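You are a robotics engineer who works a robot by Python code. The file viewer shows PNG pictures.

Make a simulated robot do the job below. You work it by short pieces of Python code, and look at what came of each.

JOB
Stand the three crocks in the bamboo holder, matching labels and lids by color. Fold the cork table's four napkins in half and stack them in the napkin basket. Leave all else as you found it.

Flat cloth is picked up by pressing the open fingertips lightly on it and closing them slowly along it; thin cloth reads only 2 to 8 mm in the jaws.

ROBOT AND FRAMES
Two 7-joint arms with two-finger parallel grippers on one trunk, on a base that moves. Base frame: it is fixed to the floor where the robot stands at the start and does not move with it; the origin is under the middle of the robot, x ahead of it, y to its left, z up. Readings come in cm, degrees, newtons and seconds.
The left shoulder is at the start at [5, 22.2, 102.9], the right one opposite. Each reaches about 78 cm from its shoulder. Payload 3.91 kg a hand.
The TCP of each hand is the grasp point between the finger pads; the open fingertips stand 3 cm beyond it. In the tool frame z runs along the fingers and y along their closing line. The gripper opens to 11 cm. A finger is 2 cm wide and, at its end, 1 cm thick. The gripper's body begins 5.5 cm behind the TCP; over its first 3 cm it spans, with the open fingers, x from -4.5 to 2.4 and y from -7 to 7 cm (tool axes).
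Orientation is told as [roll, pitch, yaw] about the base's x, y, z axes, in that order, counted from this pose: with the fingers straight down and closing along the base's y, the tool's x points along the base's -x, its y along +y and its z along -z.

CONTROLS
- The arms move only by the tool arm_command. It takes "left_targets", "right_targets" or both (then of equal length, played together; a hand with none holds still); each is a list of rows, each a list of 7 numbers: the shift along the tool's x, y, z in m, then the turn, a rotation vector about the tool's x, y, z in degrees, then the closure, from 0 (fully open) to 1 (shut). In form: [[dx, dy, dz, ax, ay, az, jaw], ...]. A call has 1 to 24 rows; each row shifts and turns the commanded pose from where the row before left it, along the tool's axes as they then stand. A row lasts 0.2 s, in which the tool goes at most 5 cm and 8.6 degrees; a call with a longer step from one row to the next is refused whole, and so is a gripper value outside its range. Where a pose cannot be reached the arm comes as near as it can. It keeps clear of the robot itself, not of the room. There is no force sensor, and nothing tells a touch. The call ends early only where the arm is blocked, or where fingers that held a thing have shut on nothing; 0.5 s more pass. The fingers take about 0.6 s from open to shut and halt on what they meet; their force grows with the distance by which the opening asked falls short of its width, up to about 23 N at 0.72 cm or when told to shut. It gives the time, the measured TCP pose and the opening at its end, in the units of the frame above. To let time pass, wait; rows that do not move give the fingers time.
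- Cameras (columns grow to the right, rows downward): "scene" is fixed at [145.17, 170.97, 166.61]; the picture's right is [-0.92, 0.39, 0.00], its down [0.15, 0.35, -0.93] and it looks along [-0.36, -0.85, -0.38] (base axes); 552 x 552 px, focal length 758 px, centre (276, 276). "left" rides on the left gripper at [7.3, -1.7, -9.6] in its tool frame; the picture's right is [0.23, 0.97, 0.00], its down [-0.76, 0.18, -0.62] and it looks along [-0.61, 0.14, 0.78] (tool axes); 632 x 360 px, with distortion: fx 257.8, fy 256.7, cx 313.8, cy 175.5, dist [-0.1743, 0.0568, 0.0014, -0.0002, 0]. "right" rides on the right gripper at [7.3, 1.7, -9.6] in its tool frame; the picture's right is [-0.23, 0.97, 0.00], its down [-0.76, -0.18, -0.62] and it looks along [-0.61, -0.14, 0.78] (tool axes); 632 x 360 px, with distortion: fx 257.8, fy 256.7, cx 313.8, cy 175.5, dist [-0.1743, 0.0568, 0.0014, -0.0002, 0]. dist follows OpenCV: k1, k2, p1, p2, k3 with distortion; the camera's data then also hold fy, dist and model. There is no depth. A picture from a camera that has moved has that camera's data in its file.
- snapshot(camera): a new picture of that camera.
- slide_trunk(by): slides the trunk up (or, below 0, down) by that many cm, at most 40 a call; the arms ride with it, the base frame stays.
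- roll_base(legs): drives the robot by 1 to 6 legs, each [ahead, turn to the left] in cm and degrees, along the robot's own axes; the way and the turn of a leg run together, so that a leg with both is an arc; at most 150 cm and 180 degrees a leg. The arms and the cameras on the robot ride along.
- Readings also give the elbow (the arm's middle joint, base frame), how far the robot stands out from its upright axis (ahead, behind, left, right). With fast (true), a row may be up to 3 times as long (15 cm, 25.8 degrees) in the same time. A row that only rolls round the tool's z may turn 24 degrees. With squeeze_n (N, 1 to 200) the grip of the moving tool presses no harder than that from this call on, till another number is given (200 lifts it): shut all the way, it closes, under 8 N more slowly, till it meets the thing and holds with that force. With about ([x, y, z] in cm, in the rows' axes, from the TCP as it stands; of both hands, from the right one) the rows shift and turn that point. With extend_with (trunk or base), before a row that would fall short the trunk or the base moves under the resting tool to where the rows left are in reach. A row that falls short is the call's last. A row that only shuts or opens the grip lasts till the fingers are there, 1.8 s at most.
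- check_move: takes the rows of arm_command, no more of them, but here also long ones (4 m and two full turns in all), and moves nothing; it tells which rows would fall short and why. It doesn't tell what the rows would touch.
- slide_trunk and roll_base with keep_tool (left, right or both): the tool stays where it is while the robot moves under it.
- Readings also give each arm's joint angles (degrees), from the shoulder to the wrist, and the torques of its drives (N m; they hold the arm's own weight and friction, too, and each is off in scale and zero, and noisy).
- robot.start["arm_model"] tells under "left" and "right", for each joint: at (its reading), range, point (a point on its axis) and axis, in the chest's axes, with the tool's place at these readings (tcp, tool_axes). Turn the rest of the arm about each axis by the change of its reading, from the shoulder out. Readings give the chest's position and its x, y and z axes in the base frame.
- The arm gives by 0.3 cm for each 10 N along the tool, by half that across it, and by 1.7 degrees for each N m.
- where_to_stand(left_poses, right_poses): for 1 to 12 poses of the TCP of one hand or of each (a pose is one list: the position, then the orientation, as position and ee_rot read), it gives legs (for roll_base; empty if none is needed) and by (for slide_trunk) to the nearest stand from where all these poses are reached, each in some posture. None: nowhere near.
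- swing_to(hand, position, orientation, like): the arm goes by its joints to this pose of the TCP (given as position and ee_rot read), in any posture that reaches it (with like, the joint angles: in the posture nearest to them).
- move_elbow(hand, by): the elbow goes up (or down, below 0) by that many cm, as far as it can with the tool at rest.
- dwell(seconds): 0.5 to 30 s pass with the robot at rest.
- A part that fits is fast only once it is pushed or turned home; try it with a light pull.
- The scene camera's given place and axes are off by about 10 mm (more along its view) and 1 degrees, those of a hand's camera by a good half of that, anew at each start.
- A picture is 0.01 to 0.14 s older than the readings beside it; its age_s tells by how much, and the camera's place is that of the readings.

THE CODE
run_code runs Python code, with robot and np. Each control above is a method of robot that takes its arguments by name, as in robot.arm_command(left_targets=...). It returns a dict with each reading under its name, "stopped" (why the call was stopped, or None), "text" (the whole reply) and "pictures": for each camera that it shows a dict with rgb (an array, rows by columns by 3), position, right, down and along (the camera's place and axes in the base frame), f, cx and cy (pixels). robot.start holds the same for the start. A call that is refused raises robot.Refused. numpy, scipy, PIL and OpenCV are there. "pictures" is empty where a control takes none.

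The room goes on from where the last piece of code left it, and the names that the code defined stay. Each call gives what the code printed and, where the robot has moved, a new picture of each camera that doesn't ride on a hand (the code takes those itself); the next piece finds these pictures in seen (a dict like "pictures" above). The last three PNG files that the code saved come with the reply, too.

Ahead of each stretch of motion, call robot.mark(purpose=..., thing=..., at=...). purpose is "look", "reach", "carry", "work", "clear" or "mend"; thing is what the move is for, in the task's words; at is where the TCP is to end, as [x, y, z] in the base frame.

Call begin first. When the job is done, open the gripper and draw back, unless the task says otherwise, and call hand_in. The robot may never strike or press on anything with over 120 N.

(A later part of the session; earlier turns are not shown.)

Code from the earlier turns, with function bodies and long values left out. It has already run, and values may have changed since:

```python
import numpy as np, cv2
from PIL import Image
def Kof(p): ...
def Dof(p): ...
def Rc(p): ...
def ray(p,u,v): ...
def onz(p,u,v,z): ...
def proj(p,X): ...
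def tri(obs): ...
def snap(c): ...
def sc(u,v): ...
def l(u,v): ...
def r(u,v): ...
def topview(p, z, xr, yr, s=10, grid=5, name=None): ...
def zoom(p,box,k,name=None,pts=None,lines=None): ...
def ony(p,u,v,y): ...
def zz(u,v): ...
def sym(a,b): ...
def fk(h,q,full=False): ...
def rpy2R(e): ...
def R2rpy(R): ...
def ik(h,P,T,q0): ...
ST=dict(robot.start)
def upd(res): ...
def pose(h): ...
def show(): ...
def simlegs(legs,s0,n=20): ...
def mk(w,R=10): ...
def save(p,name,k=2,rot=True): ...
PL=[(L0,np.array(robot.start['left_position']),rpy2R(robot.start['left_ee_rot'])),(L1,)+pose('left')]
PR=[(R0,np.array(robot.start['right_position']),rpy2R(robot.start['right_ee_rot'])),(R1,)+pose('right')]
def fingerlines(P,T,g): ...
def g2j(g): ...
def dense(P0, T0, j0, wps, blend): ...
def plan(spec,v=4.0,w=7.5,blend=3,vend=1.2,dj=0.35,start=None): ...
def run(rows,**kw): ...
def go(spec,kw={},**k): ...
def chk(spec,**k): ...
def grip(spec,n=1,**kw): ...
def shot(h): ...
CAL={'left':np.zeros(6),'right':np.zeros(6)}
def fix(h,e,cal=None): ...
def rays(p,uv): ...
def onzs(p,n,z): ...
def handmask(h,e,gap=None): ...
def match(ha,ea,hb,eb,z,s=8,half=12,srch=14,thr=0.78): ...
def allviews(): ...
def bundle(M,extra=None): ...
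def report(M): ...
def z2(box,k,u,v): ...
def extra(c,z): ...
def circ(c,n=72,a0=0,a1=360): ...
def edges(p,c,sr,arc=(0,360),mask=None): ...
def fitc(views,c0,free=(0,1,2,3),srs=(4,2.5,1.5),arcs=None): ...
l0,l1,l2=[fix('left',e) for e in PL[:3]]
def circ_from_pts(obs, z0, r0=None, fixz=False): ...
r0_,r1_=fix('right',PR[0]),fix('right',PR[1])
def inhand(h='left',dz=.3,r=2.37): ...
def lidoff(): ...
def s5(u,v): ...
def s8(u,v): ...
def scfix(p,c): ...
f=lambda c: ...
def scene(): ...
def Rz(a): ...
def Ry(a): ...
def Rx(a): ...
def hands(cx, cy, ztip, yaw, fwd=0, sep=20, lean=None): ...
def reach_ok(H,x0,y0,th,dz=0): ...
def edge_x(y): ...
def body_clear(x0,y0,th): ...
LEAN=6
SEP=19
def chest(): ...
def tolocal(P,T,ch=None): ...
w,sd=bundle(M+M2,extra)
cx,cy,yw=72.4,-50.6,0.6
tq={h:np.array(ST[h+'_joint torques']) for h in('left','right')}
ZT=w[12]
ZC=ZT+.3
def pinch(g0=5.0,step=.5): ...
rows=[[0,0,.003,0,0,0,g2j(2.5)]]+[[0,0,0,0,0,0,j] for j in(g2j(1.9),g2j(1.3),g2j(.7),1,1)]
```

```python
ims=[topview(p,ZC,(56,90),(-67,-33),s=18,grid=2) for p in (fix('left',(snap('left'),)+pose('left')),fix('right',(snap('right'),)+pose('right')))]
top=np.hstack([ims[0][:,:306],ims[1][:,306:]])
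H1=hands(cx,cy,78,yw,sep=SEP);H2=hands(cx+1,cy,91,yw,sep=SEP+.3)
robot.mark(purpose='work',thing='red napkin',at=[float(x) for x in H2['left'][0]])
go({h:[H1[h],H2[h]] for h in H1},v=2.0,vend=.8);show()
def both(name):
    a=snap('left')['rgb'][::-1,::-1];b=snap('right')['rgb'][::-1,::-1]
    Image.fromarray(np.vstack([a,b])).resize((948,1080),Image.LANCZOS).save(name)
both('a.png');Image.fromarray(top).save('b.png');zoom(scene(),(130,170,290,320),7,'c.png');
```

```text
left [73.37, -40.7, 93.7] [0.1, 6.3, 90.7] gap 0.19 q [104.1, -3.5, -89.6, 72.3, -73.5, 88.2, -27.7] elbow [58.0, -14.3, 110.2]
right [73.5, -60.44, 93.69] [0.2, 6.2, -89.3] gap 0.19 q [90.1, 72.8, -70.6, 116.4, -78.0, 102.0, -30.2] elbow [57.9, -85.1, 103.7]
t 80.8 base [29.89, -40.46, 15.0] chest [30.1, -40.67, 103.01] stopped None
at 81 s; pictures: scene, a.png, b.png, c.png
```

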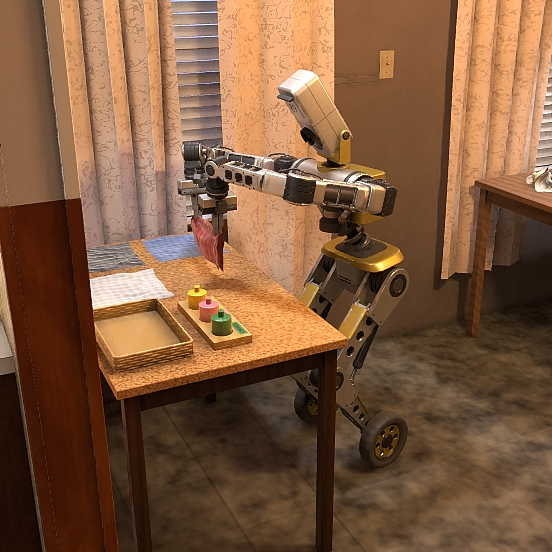

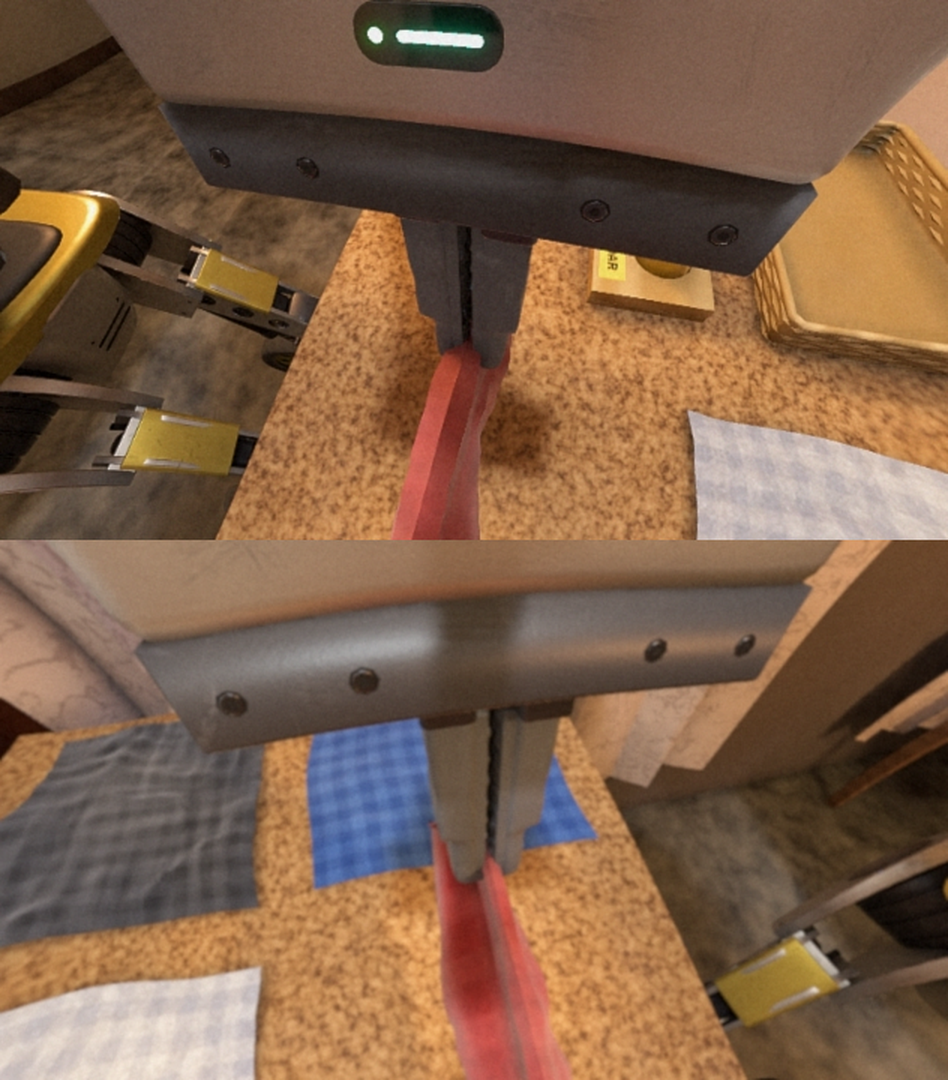

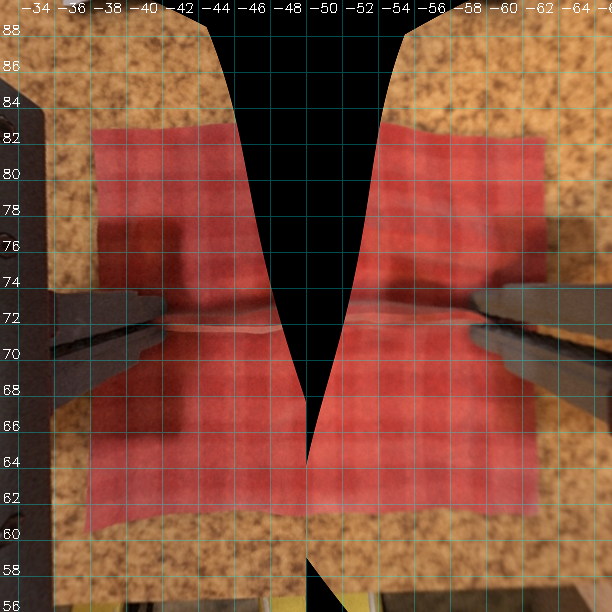

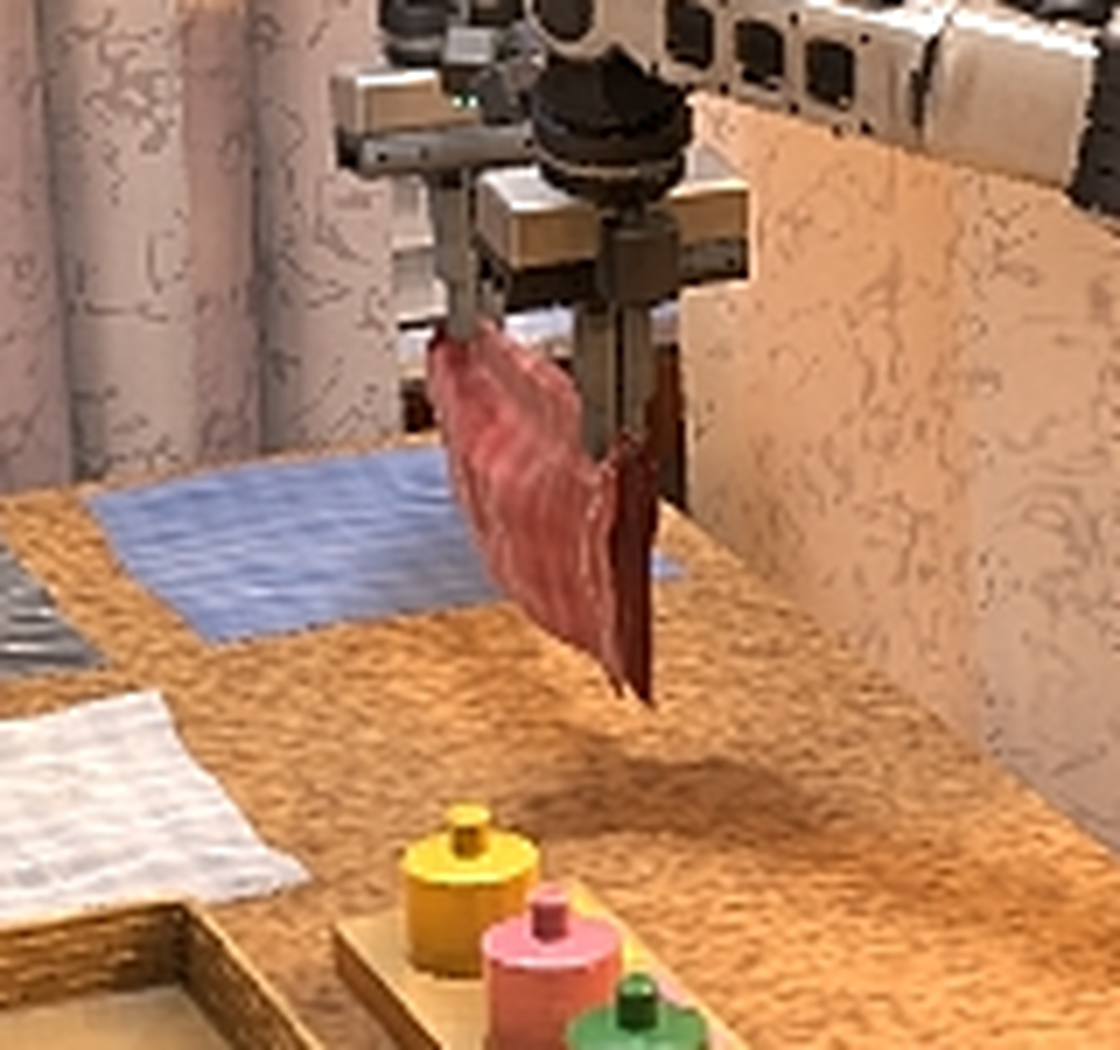

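```python
s1=scene()
print('near corner',ony(s1,*z2((130,170),7,655,710),-38.2),'far corner',ony(s1,*z2((130,170),7,620,698),-38.2),'top',ony(s1,*z2((130,170),7,630,445),-38.2))
c0=ST['chest position'];b0=(c0[0],c0[1],15.0)
BK=np.array([106.7,-13.3]);BY=2.2
def bpt(dx,dy=0): return BK+Rz(BY)[:2,:2]@[dx,dy]
lay=[hands(*bpt(6.3),87.5,BY,35,SEP),hands(*bpt(1),81,BY,28,SEP),hands(*bpt(-5.5),75.8,BY,20,SEP)]
wh=hands(102.8,-49.5,73.9,0,0,SEP)
for lg in([18.5,-10],[18.8,-11],[18.8,-13],[19.5,-13]):
    e=simlegs([lg],b0)[-1];print(lg,e,'clear',round(body_clear(*e),1),'basket',[round(reach_ok(h_,*e),1) for h_ in lay],'white',round(reach_ok(wh,*e),1))
e=simlegs([[18.8,-12]],b0)[-1];ch2=(np.array([e[0],e[1],103.]),Rz(e[2]))
for H_ in lay+[wh]:
    for h in H_: print(h,*ik(h,*tolocal(*H_[h],ch2),[95,10,-95,60,-85,85,-20]))
```

```text
near corner [ 73.   -38.2   79.05] far corner [ 74.64 -38.2   79.88] top [ 73.84 -38.2   91.71]
[18.5, -10] [ 48.3  -37.46   5.  ] clear 4.4 basket [np.float64(0.6), np.float64(3.1), np.float64(5.7)] white 0.8
[18.8, -11] [ 48.61 -37.57   4.  ] clear 4.3 basket [np.float64(0.4), np.float64(2.9), np.float64(5.5)] white 1.5
[18.8, -13] [ 48.65 -37.9    2.  ] clear 4.7 basket [np.float64(-0.9), np.float64(2.0), np.float64(4.6)] white 2.4
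[19.5, -13] [ 49.34 -37.79   2.  ] clear 4.0 basket [np.float64(0.1), np.float64(2.6), np.float64(5.2)] white 3.0
left [ 94.58  48.62 -92.83  72.88 -96.25  57.06 -65.92] 0.0007675341484734019
right [  96.57  -18.95 -101.9    30.57  -99.28   61.7   -35.84] 0.0021950381053001396
left [ 90.73  54.23 -96.16  82.8  -97.4   57.08 -60.91] 0.000836166016643697
right [  92.64  -12.35 -102.39   48.18 -102.56   63.95  -24.25] 0.0005630391518941405
left [ 87.92  59.81 -99.56  92.39 -97.71  58.65 -56.76] 0.0009285679037285645
right [  88.66   -8.41 -102.53   60.94 -103.07   66.66  -15.83] 0.0003201075500151006
left [ 84.2   -4.6  -96.04  45.36 -86.05  77.6  -43.46] 0.0009761913121339814
right [ 85.85  42.05 -97.3   76.11 -85.67  75.89 -53.75] 0.0005571130787042587
at 81 s; pictures: none, as the robot has not moved
```

```python
HB=hands(*bpt(6.3),89.5,BY,35,SEP+.3)
robot.mark(purpose='carry',thing='red napkin',at=[float(x) for x in HB['left'][0]])
upd(robot.roll_base(legs=[[18.8,-11]]));show()
Lw=shot('left');Rw=shot('right');both('a.png')
Hm=hands(103,-38,93,-2,18,SEP+.3)
sp={h:[Hm[h],HB[h]] for h in HB};chk(sp,v=3,blend=8)
```

```text
left [87.22, -44.26, 93.68] [0.1, 6.3, 82.5] gap 0.19 q [104.0, -3.6, -89.6, 72.2, -73.5, 88.2, -27.6] elbow [75.8, -15.9, 110.2]
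right [84.51, -63.71, 93.69] [0.2, 6.2, -97.5] gap 0.19 q [90.1, 72.8, -70.6, 116.4, -77.9, 101.9, -30.2] elbow [65.6, -86.0, 103.7]
t 87.0 base [43.98, -37.79, 6.4] chest [44.39, -37.98, 103.01] stopped stopped in leg 1: the robot was blocked (the scanner: something stands in the base's way); the commanded pose is now the measured one
19 rows right hand would fall short: row 18, 19 (row 18: joint 2 at its end (1 is at the shoulder); short by 0.5 cm and 0.0 degrees; no clear posture reaches the last pose from here; it does with the base 10.0 cm ahead and 0.0 to the left and the trunk moved by 15.0; with extend_with the robot looks for a place from which the rows are in reach)
at 87 s; pictures: scene, a.png
```

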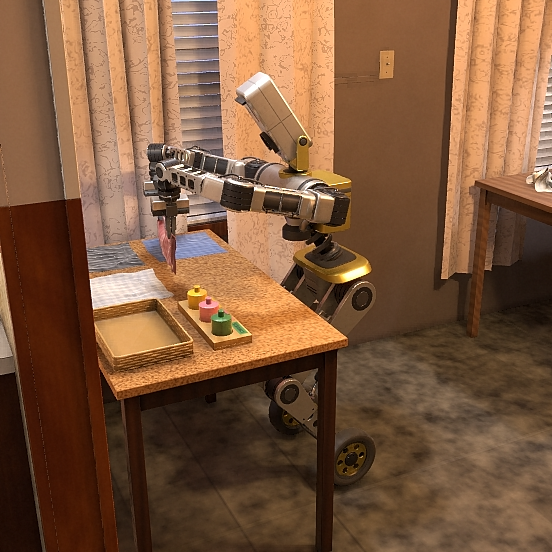

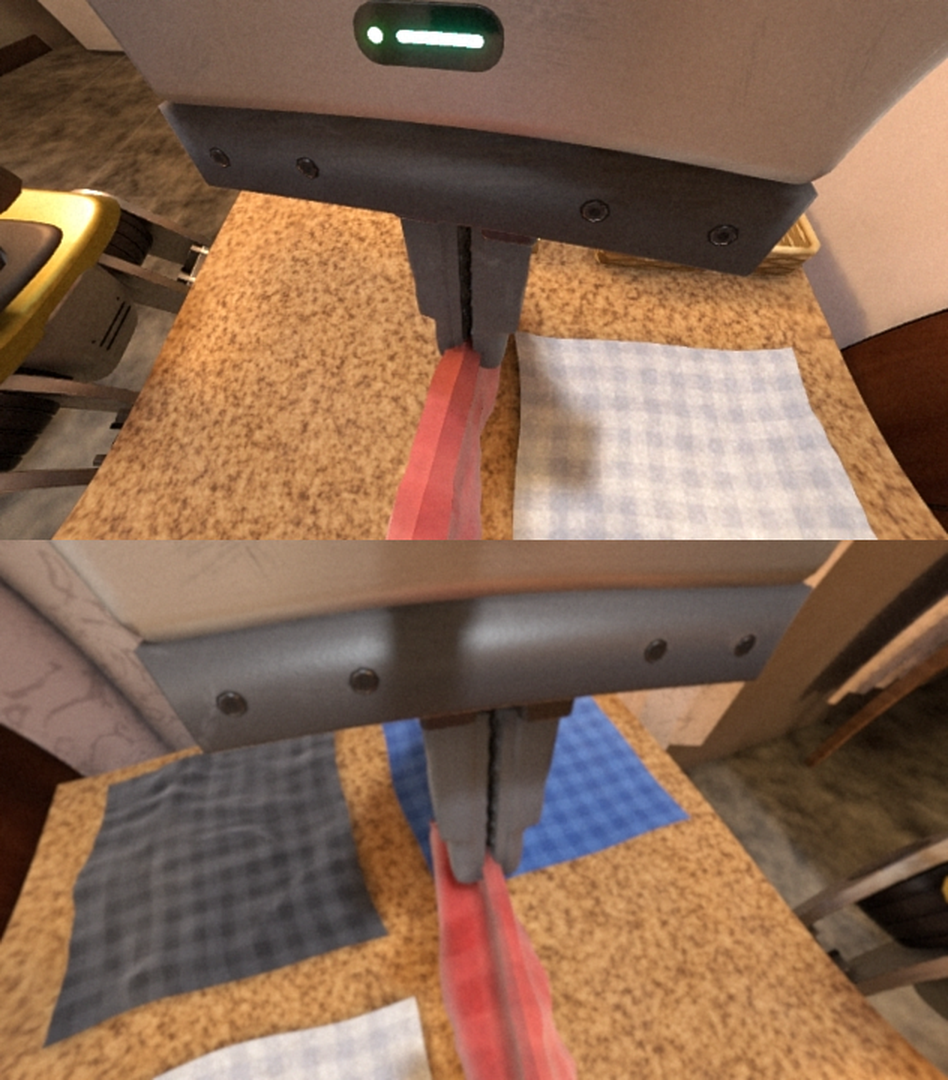

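```python
SP2=SEP+.3
def ikchk(Hs,ch=None):
    for H_ in Hs:
        print(' | '.join('%s %s %.2f'%(h,np.round(q),e) for h in H_ for q,e in[ik(h,*tolocal(*H_[h],ch),[95,10,-95,60,-85,85,-20])]))
HB=hands(*bpt(7.3),88.5,BY,50,SP2)
ikchk([HB,hands(*bpt(1.3),81,BY,35,SP2),hands(*bpt(-4.7),75.7,BY,20,SP2)])
Hm=hands(100,-40,93,-3,22,SP2)
sp={h:[Hm[h],HB[h]] for h in HB};txt=robot.check_move(**{h+'_targets':r_ for h,r_ in plan(sp,v=3,w=5,blend=8).items()})['text'];print(txt)
if 'every row' in txt:
    robot.mark(purpose='carry',thing='red napkin',at=[float(x) for x in HB['left'][0]])
    go(sp,v=3,w=5,blend=8,vend=.6);show();shot('left');shot('right');both('a.png');s1=scene();zoom(s1,(70,220,250,380),6,'c.png')
    ims=[topview(fix(h,e),77.6,(90,124),(-34,8),s=16,grid=2) for h,e in(('left',PL[-1]),('right',PR[-1]))];Image.fromarray(np.hstack(ims)).save('b.png')
```

```text
left [  92.   40.  -94.   64. -102.   39.  -66.] 0.00 | right [  96.  -13. -109.   36. -113.   51.  -23.] 0.00
left [ 88.  44. -95.  70. -98.  49. -66.] 0.00 | right [  92.  -10. -105.   45. -108.   58.  -23.] 0.00
left [ 86.  45. -96.  72. -93.  60. -67.] 0.00 | right [  87.   -8. -102.   48.  -99.   65.  -26.] 0.00
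every row is in reach
left [111.25, -3.15, 90.35] [-50.3, 3.9, 87.3] gap 0.19 q [90.9, 40.4, -92.9, 64.3, -102.2, 39.2, -66.8] elbow [68.6, 5.0, 103.3]
right [111.95, -22.86, 90.53] [50.0, 4.1, -82.8] gap 0.19 q [88.7, -12.5, -87.3, 35.8, -132.7, 57.1, -28.6] elbow [79.4, -47.9, 102.5]
t 91.2 base [43.98, -37.79, 6.4] chest [44.39, -38.0, 103.03] stopped None
at 92 s; pictures: scene, a.png, c.png, b.png
```

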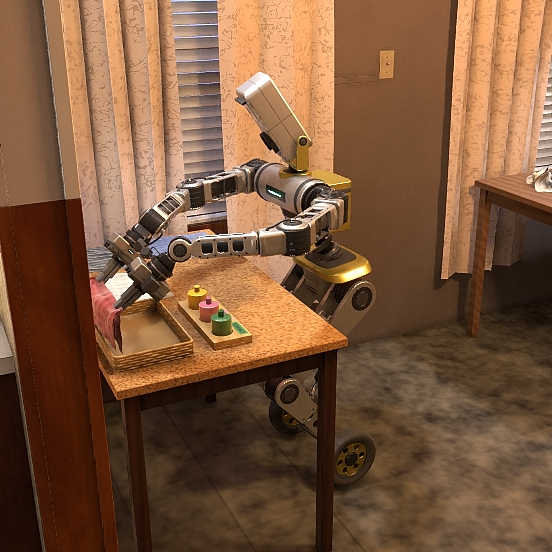

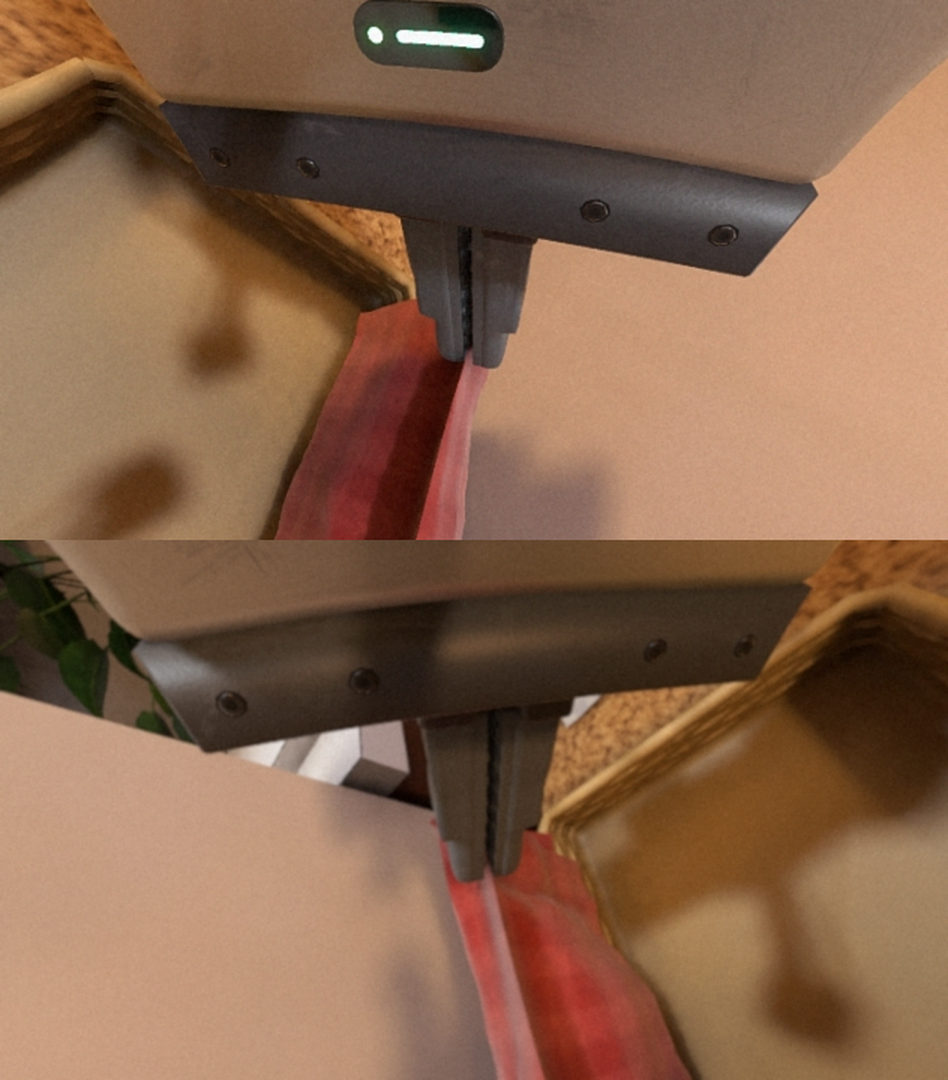

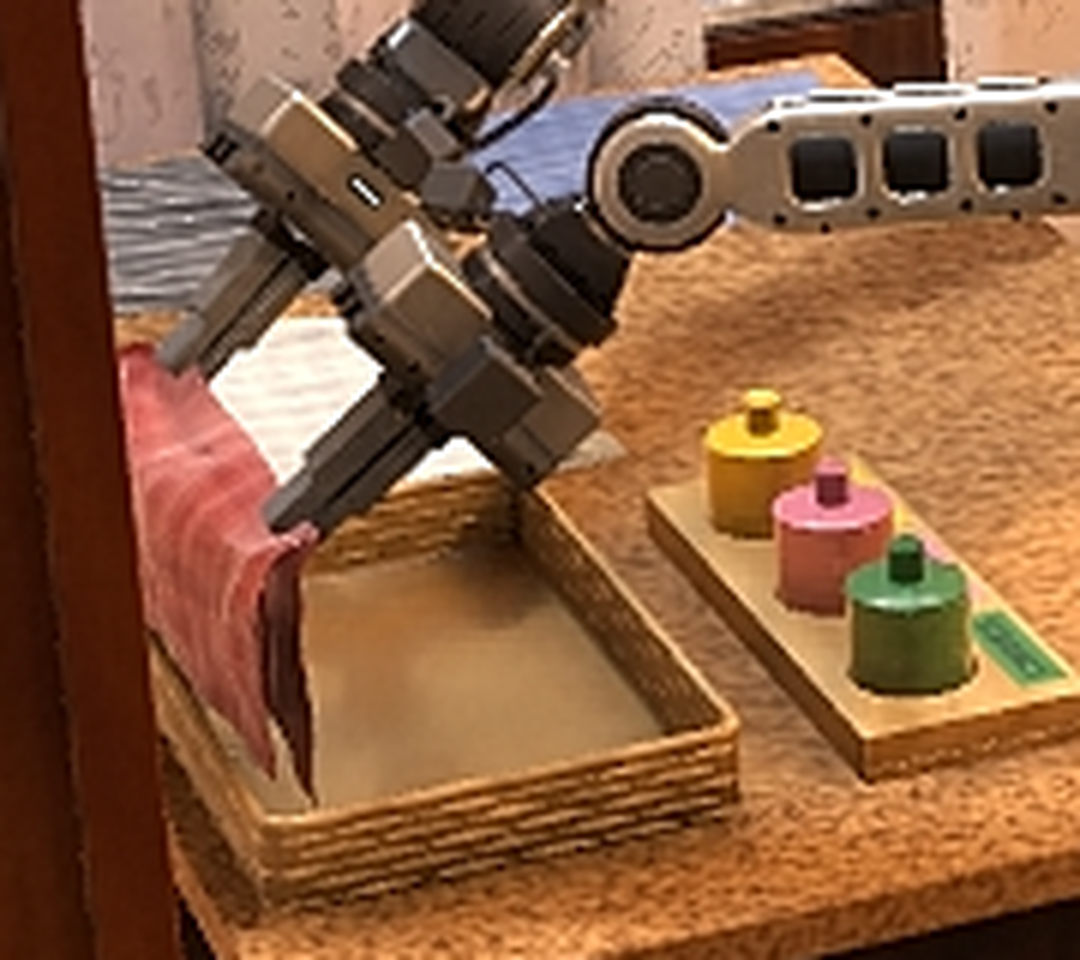

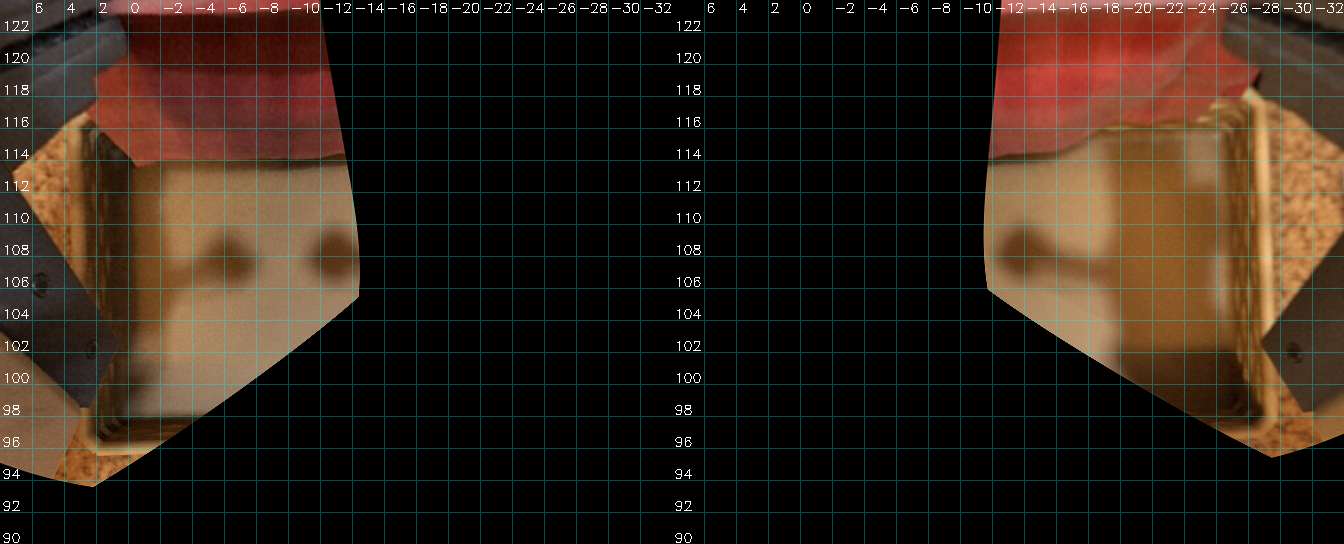

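```python
BK=np.array([107.0,-12.95])
W=[hands(*bpt(5.7),86.3,BY,46,SP2),hands(*bpt(0),80.8,BY,34,SP2),hands(*bpt(-5.6),75.8,BY,20,SP2)]
sp={h:[w_[h] for w_ in W] for h in('left','right')};txt=robot.check_move(**{h+'_targets':r_ for h,r_ in plan(sp,v=1.3,w=4,vend=.6).items()})['text'];print(txt)
if 'every row' in txt:
    robot.mark(purpose='carry',thing='red napkin',at=[float(x) for x in W[-1]['left'][0]])
    go(sp,v=1.3,w=4,vend=.6);show()
    for h in sp: print(h,pose(h)[0]-W[-1][h][0])
    shot('left');shot('right');both('a.png');s1=scene();zoom(s1,(70,220,250,380),6,'c.png')
    def mosaic(z,name,xr=(92,122),yr=(-32,6),s=24):
        ims=[topview(fix(h,(snap(h),)+pose(h)),z,xr,yr,s=s,grid=2) for h in('left','right')];n=ims[0].shape[1]//2
        Image.fromarray(np.hstack([ims[0][:,:n],ims[1][:,n:]])).save(name)
    mosaic(75,'b.png')
```

```text
every row is in reach
left [99.96, -3.35, 78.62] [-20.0, 5.8, 90.2] gap 0.19 q [87.1, 46.1, -98.4, 74.4, -91.8, 58.7, -65.9] elbow [66.4, 7.1, 101.7]
right [100.81, -23.07, 78.52] [20.3, 5.8, -85.7] gap 0.19 q [78.7, -8.0, -84.2, 49.1, -118.3, 73.2, -27.5] elbow [79.7, -50.2, 97.6]
t 95.1 base [43.98, -37.79, 6.4] chest [44.39, -37.98, 103.11] stopped None
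left [-0.04 -0.1   0.02]
right [ 0.04  0.09 -0.08]
at 95 s; pictures: scene, a.png, c.png, b.png
```

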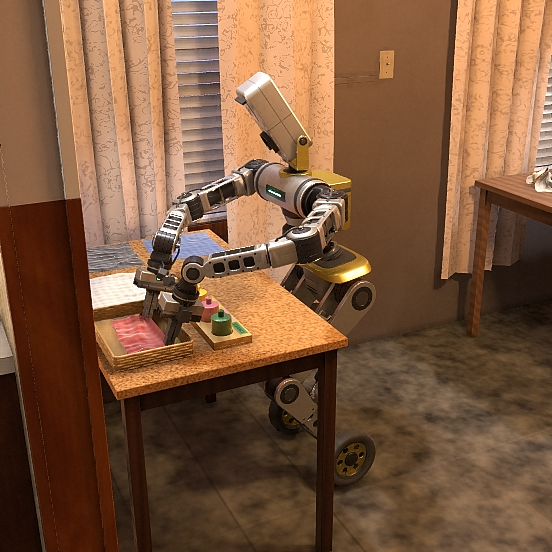

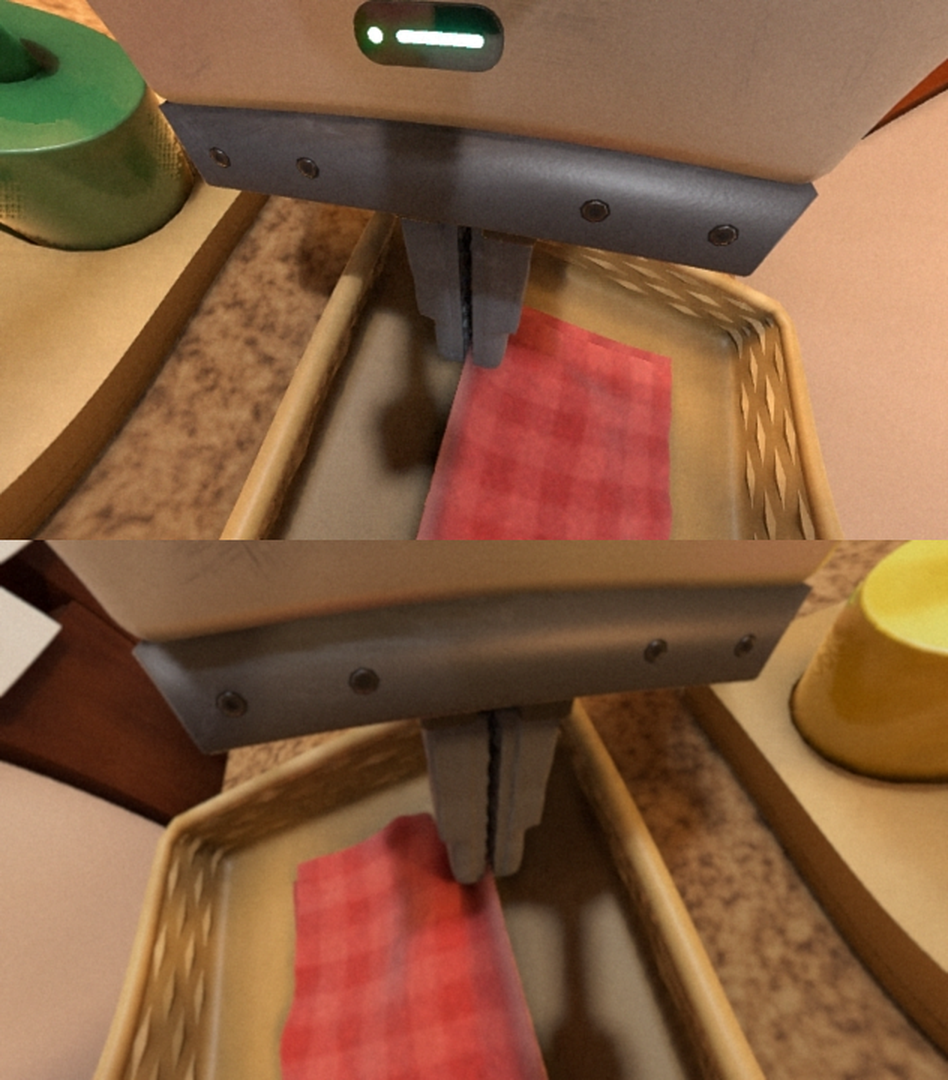

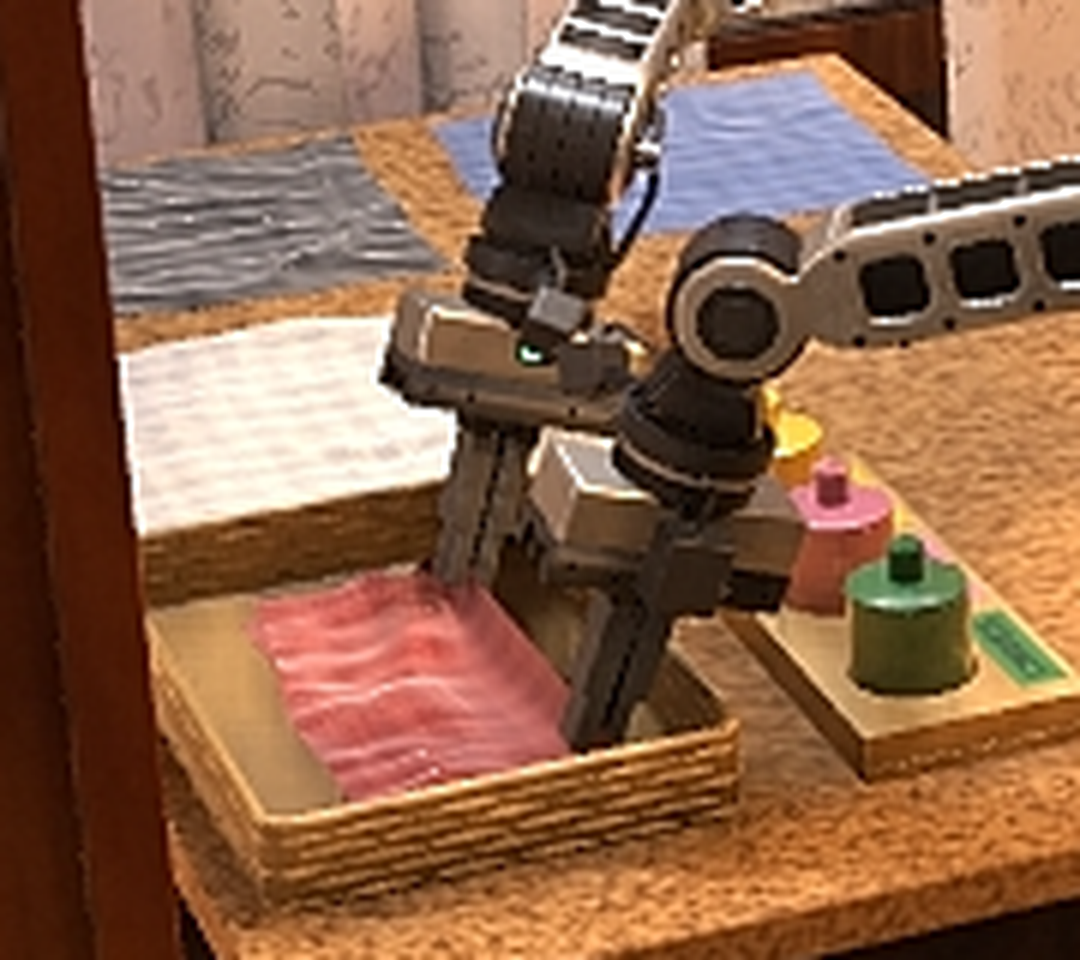

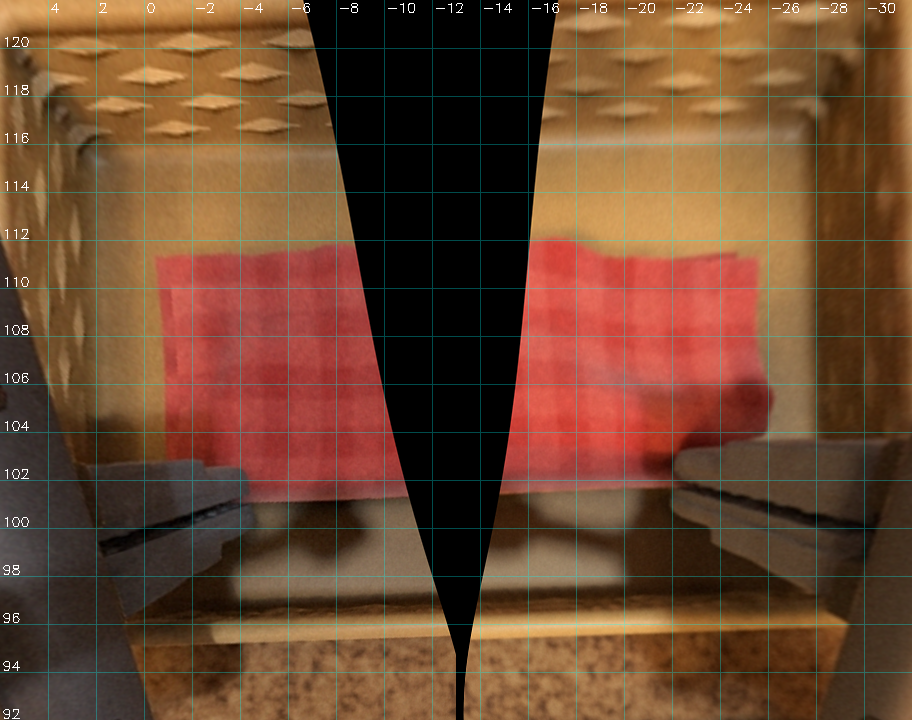

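```python
robot.mark(purpose='clear',thing='red napkin',at=[float(x) for x in hands(*bpt(-6),88,BY,8,SEP)['left'][0]])
grip({'left':g2j(2.0),'right':g2j(2.0)})
U1=hands(*bpt(-6.2),78.5,BY,18,SP2);U2=hands(*bpt(-6.5,-2),88,BY,8,SEP+1)
go({h:[U1[h]+(g2j(2.2),),U2[h]+(g2j(5),)] for h in U1},v=2.5,vend=1);show()
shot('left');shot('right');both('a.png');s1=scene();zoom(s1,(70,260,210,380),8,'c.png');mosaic(75,'b.png')
```

```text
left [99.74, -4.96, 91.07] [-8.0, 5.7, 91.3] gap 5.02 q [99.5, 37.8, -94.0, 62.7, -81.5, 85.6, -70.0] elbow [69.2, 4.0, 107.1]
right [100.46, -25.57, 90.96] [8.4, 6.1, -86.8] gap 5.02 q [91.6, -8.5, -74.5, 41.2, -103.5, 91.2, -37.6] elbow [80.1, -49.9, 104.4]
t 98.0 base [43.98, -37.79, 6.4] chest [44.39, -37.98, 103.11] stopped None
at 98 s; pictures: scene, a.png, c.png, b.png
```

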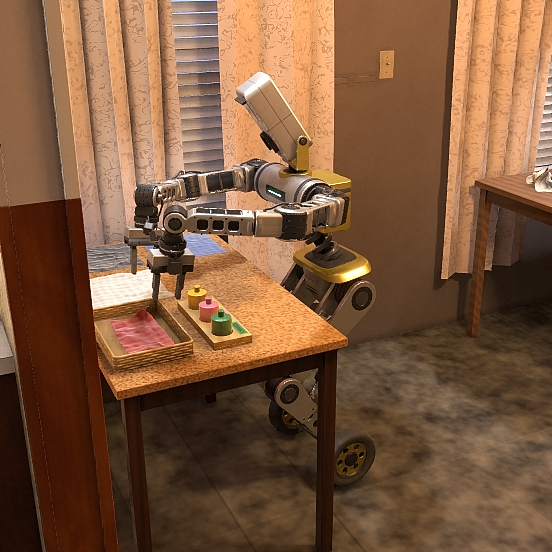

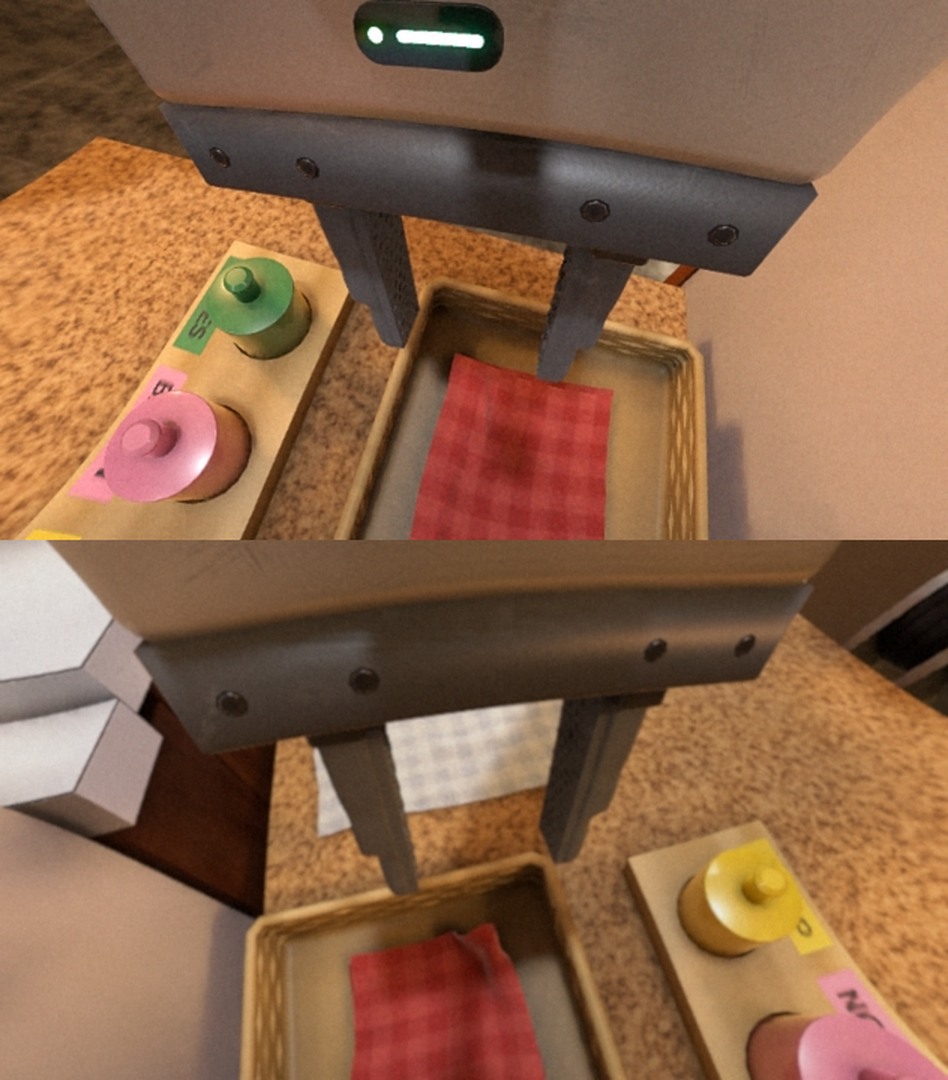

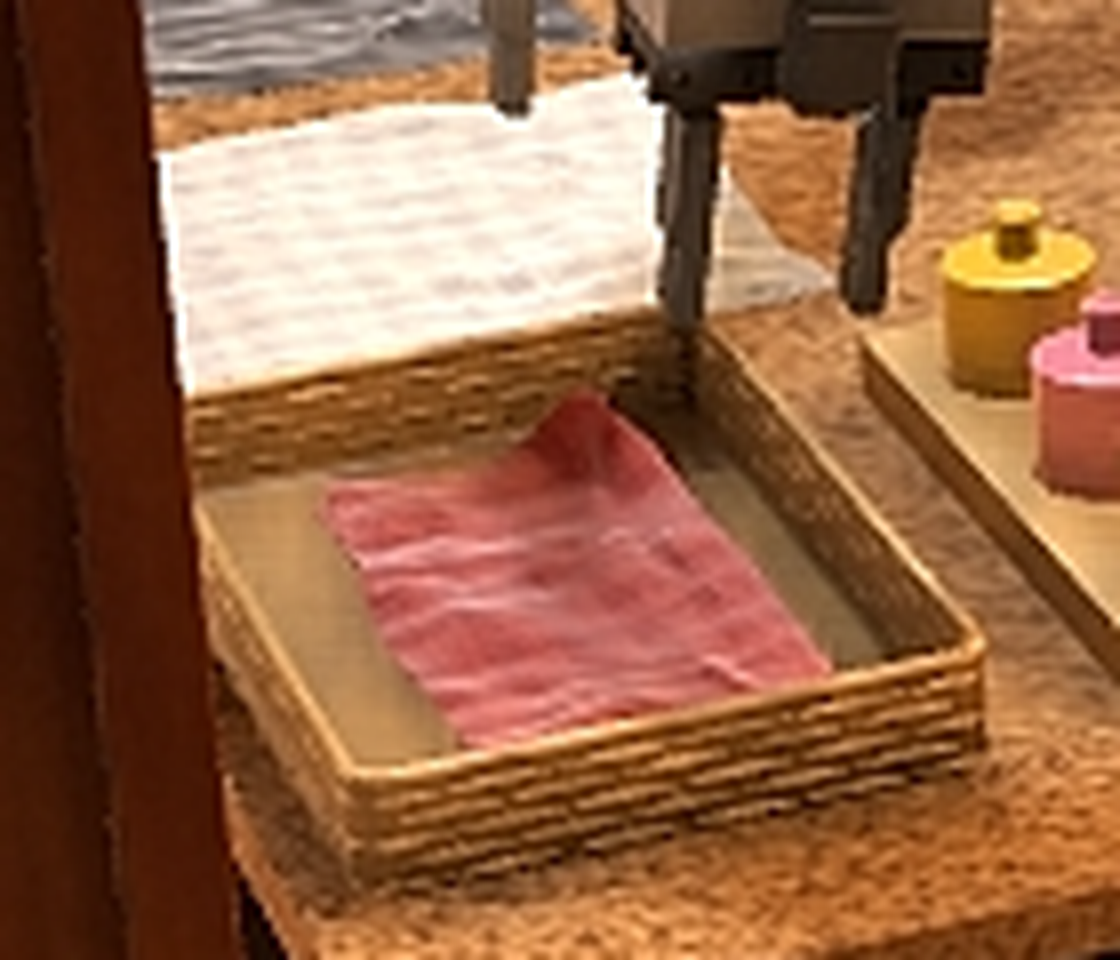

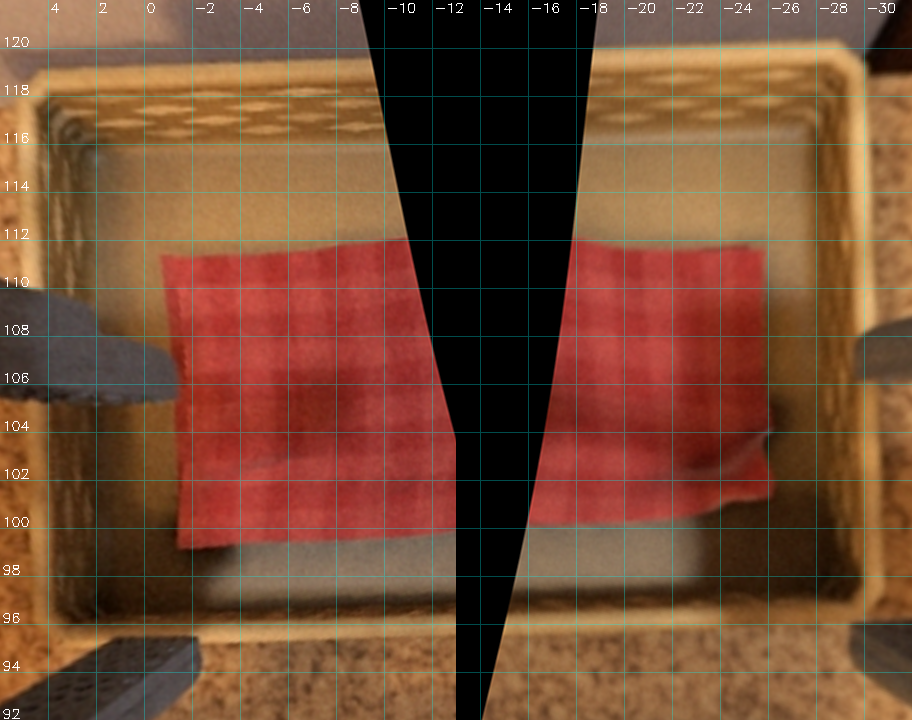

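```python
rq=fix('right',PR[-1]);im=zoom(rq,(270,30,430,140),8);Image.fromarray(im[::-1,::-1]).save('a.png')
print('hump',tri([(s1,*z2((70,260),8,588,392)),(rq,631.75-455/1.5,359.75-(932-540)/1.5)]))
ims=[topview(p,ZC,(86,120),(-66,-32),s=14,grid=2) for p in (fix('left',PL[-4]),fix('right',PR[-4]),rq,fix('left',PL[3]),r1_,l0)]
Image.fromarray(np.vstack([np.hstack(ims[:3]),np.hstack(ims[3:])])).save('b.png')
```

```text
hump (array([102.93, -25.3 ,  76.88]), [0.88, 0.88])
at 98 s; pictures: a.png, b.png
```

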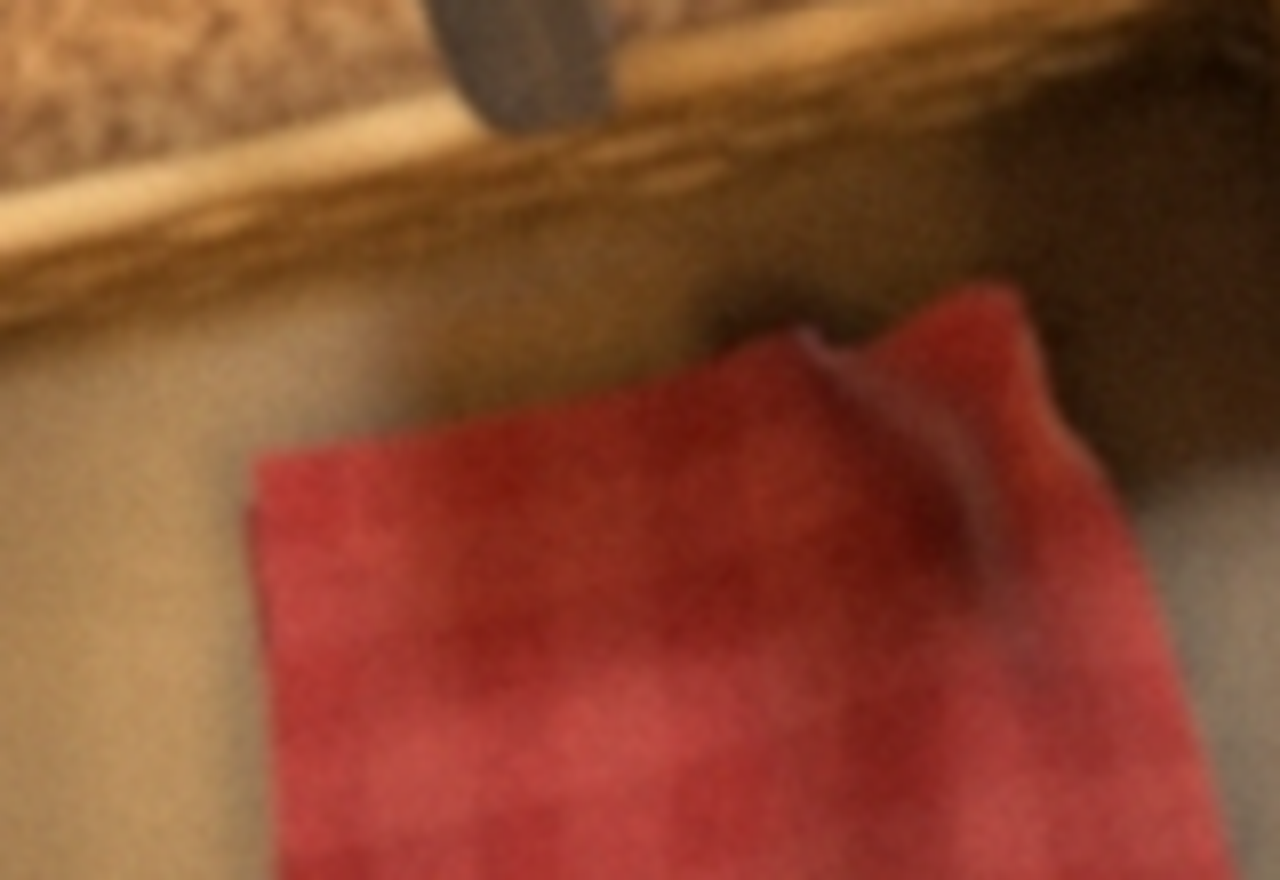

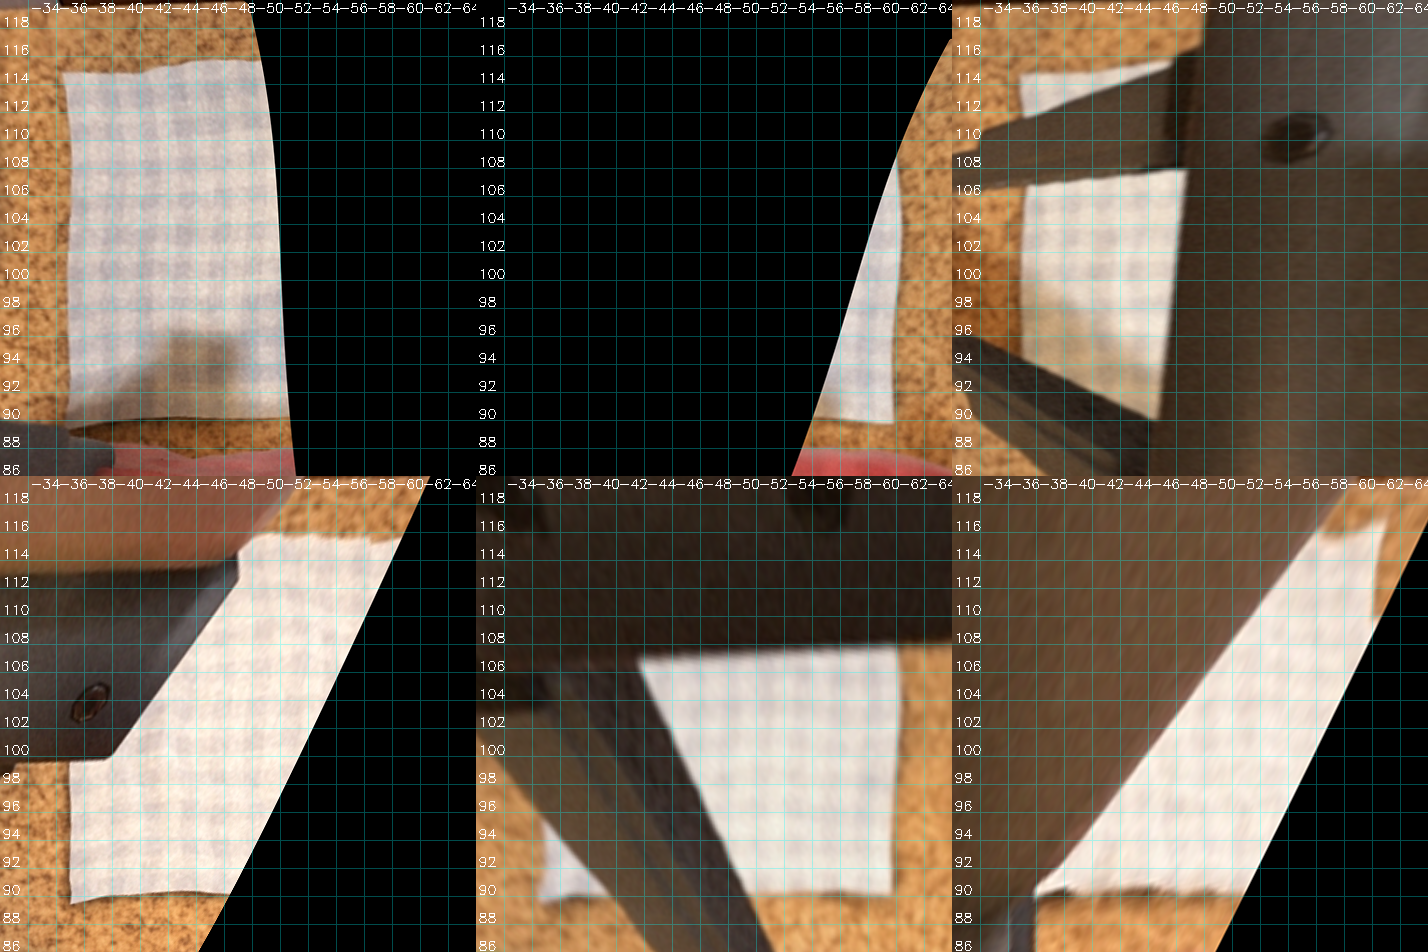

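```python
def one(h,x,y,z,fwd,yaw=BY,lean=LEAN):
    s=1 if h=='left' else -1;T=Rz(yaw)@Ry(-fwd)@Rx(-s*lean)@rpy2R([0,0,90*s]);return (np.array([x,y,z])-3*T[:,2],T)
J=g2j(1.0)
sp={'right':[one('right',104.8,-24.4,79.5,20)+(J,),one('right',104.2,-24.4,75.9,20),one('right',103.2,-24.4,75.55,20),one('right',101.6,-24.4,75.5,18)]}
rows=plan(sp,v=2,vend=.5,blend=.6);print(robot.check_move(right_targets=rows['right'])['text'])
robot.mark(purpose='mend',thing='red napkin',at=[float(x) for x in sp['right'][-1][0]])
run(rows);print(pose('right')[0]-sp['right'][-1][0])
robot.mark(purpose='clear',thing='red napkin',at=[float(x) for x in U2['right'][0]])
go({'right':[one('right',101.4,-24.4,78.5,16),U2['right']+(g2j(4.6),)]},v=3);show()
shot('right');rq=fix('right',PR[-1]);im=zoom(rq,(270,30,430,140),8);Image.fromarray(im[::-1,::-1]).save('a.png');s1=scene();zoom(s1,(70,260,210,380),8,'c.png');mosaic(75,'b.png')
```

```text
every row is in reach
[ 0.01  0.03 -0.03]
left [99.76, -4.94, 91.0] [-8.0, 5.7, 91.3] gap 5.02 q [100.4, 37.7, -95.9, 62.6, -80.3, 84.8, -70.1] elbow [69.2, 4.0, 107.31]
right [100.6, -25.54, 90.93] [7.5, 5.9, -87.0] gap 4.64 q [91.6, -9.8, -73.5, 38.3, -104.0, 91.9, -39.1] elbow [79.9, -49.3, 104.4]
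t 102.1 base [43.98, -37.79, 6.4] chest [44.4, -37.99, 103.03] stopped None
at 102 s; pictures: scene, a.png, c.png, b.png
```

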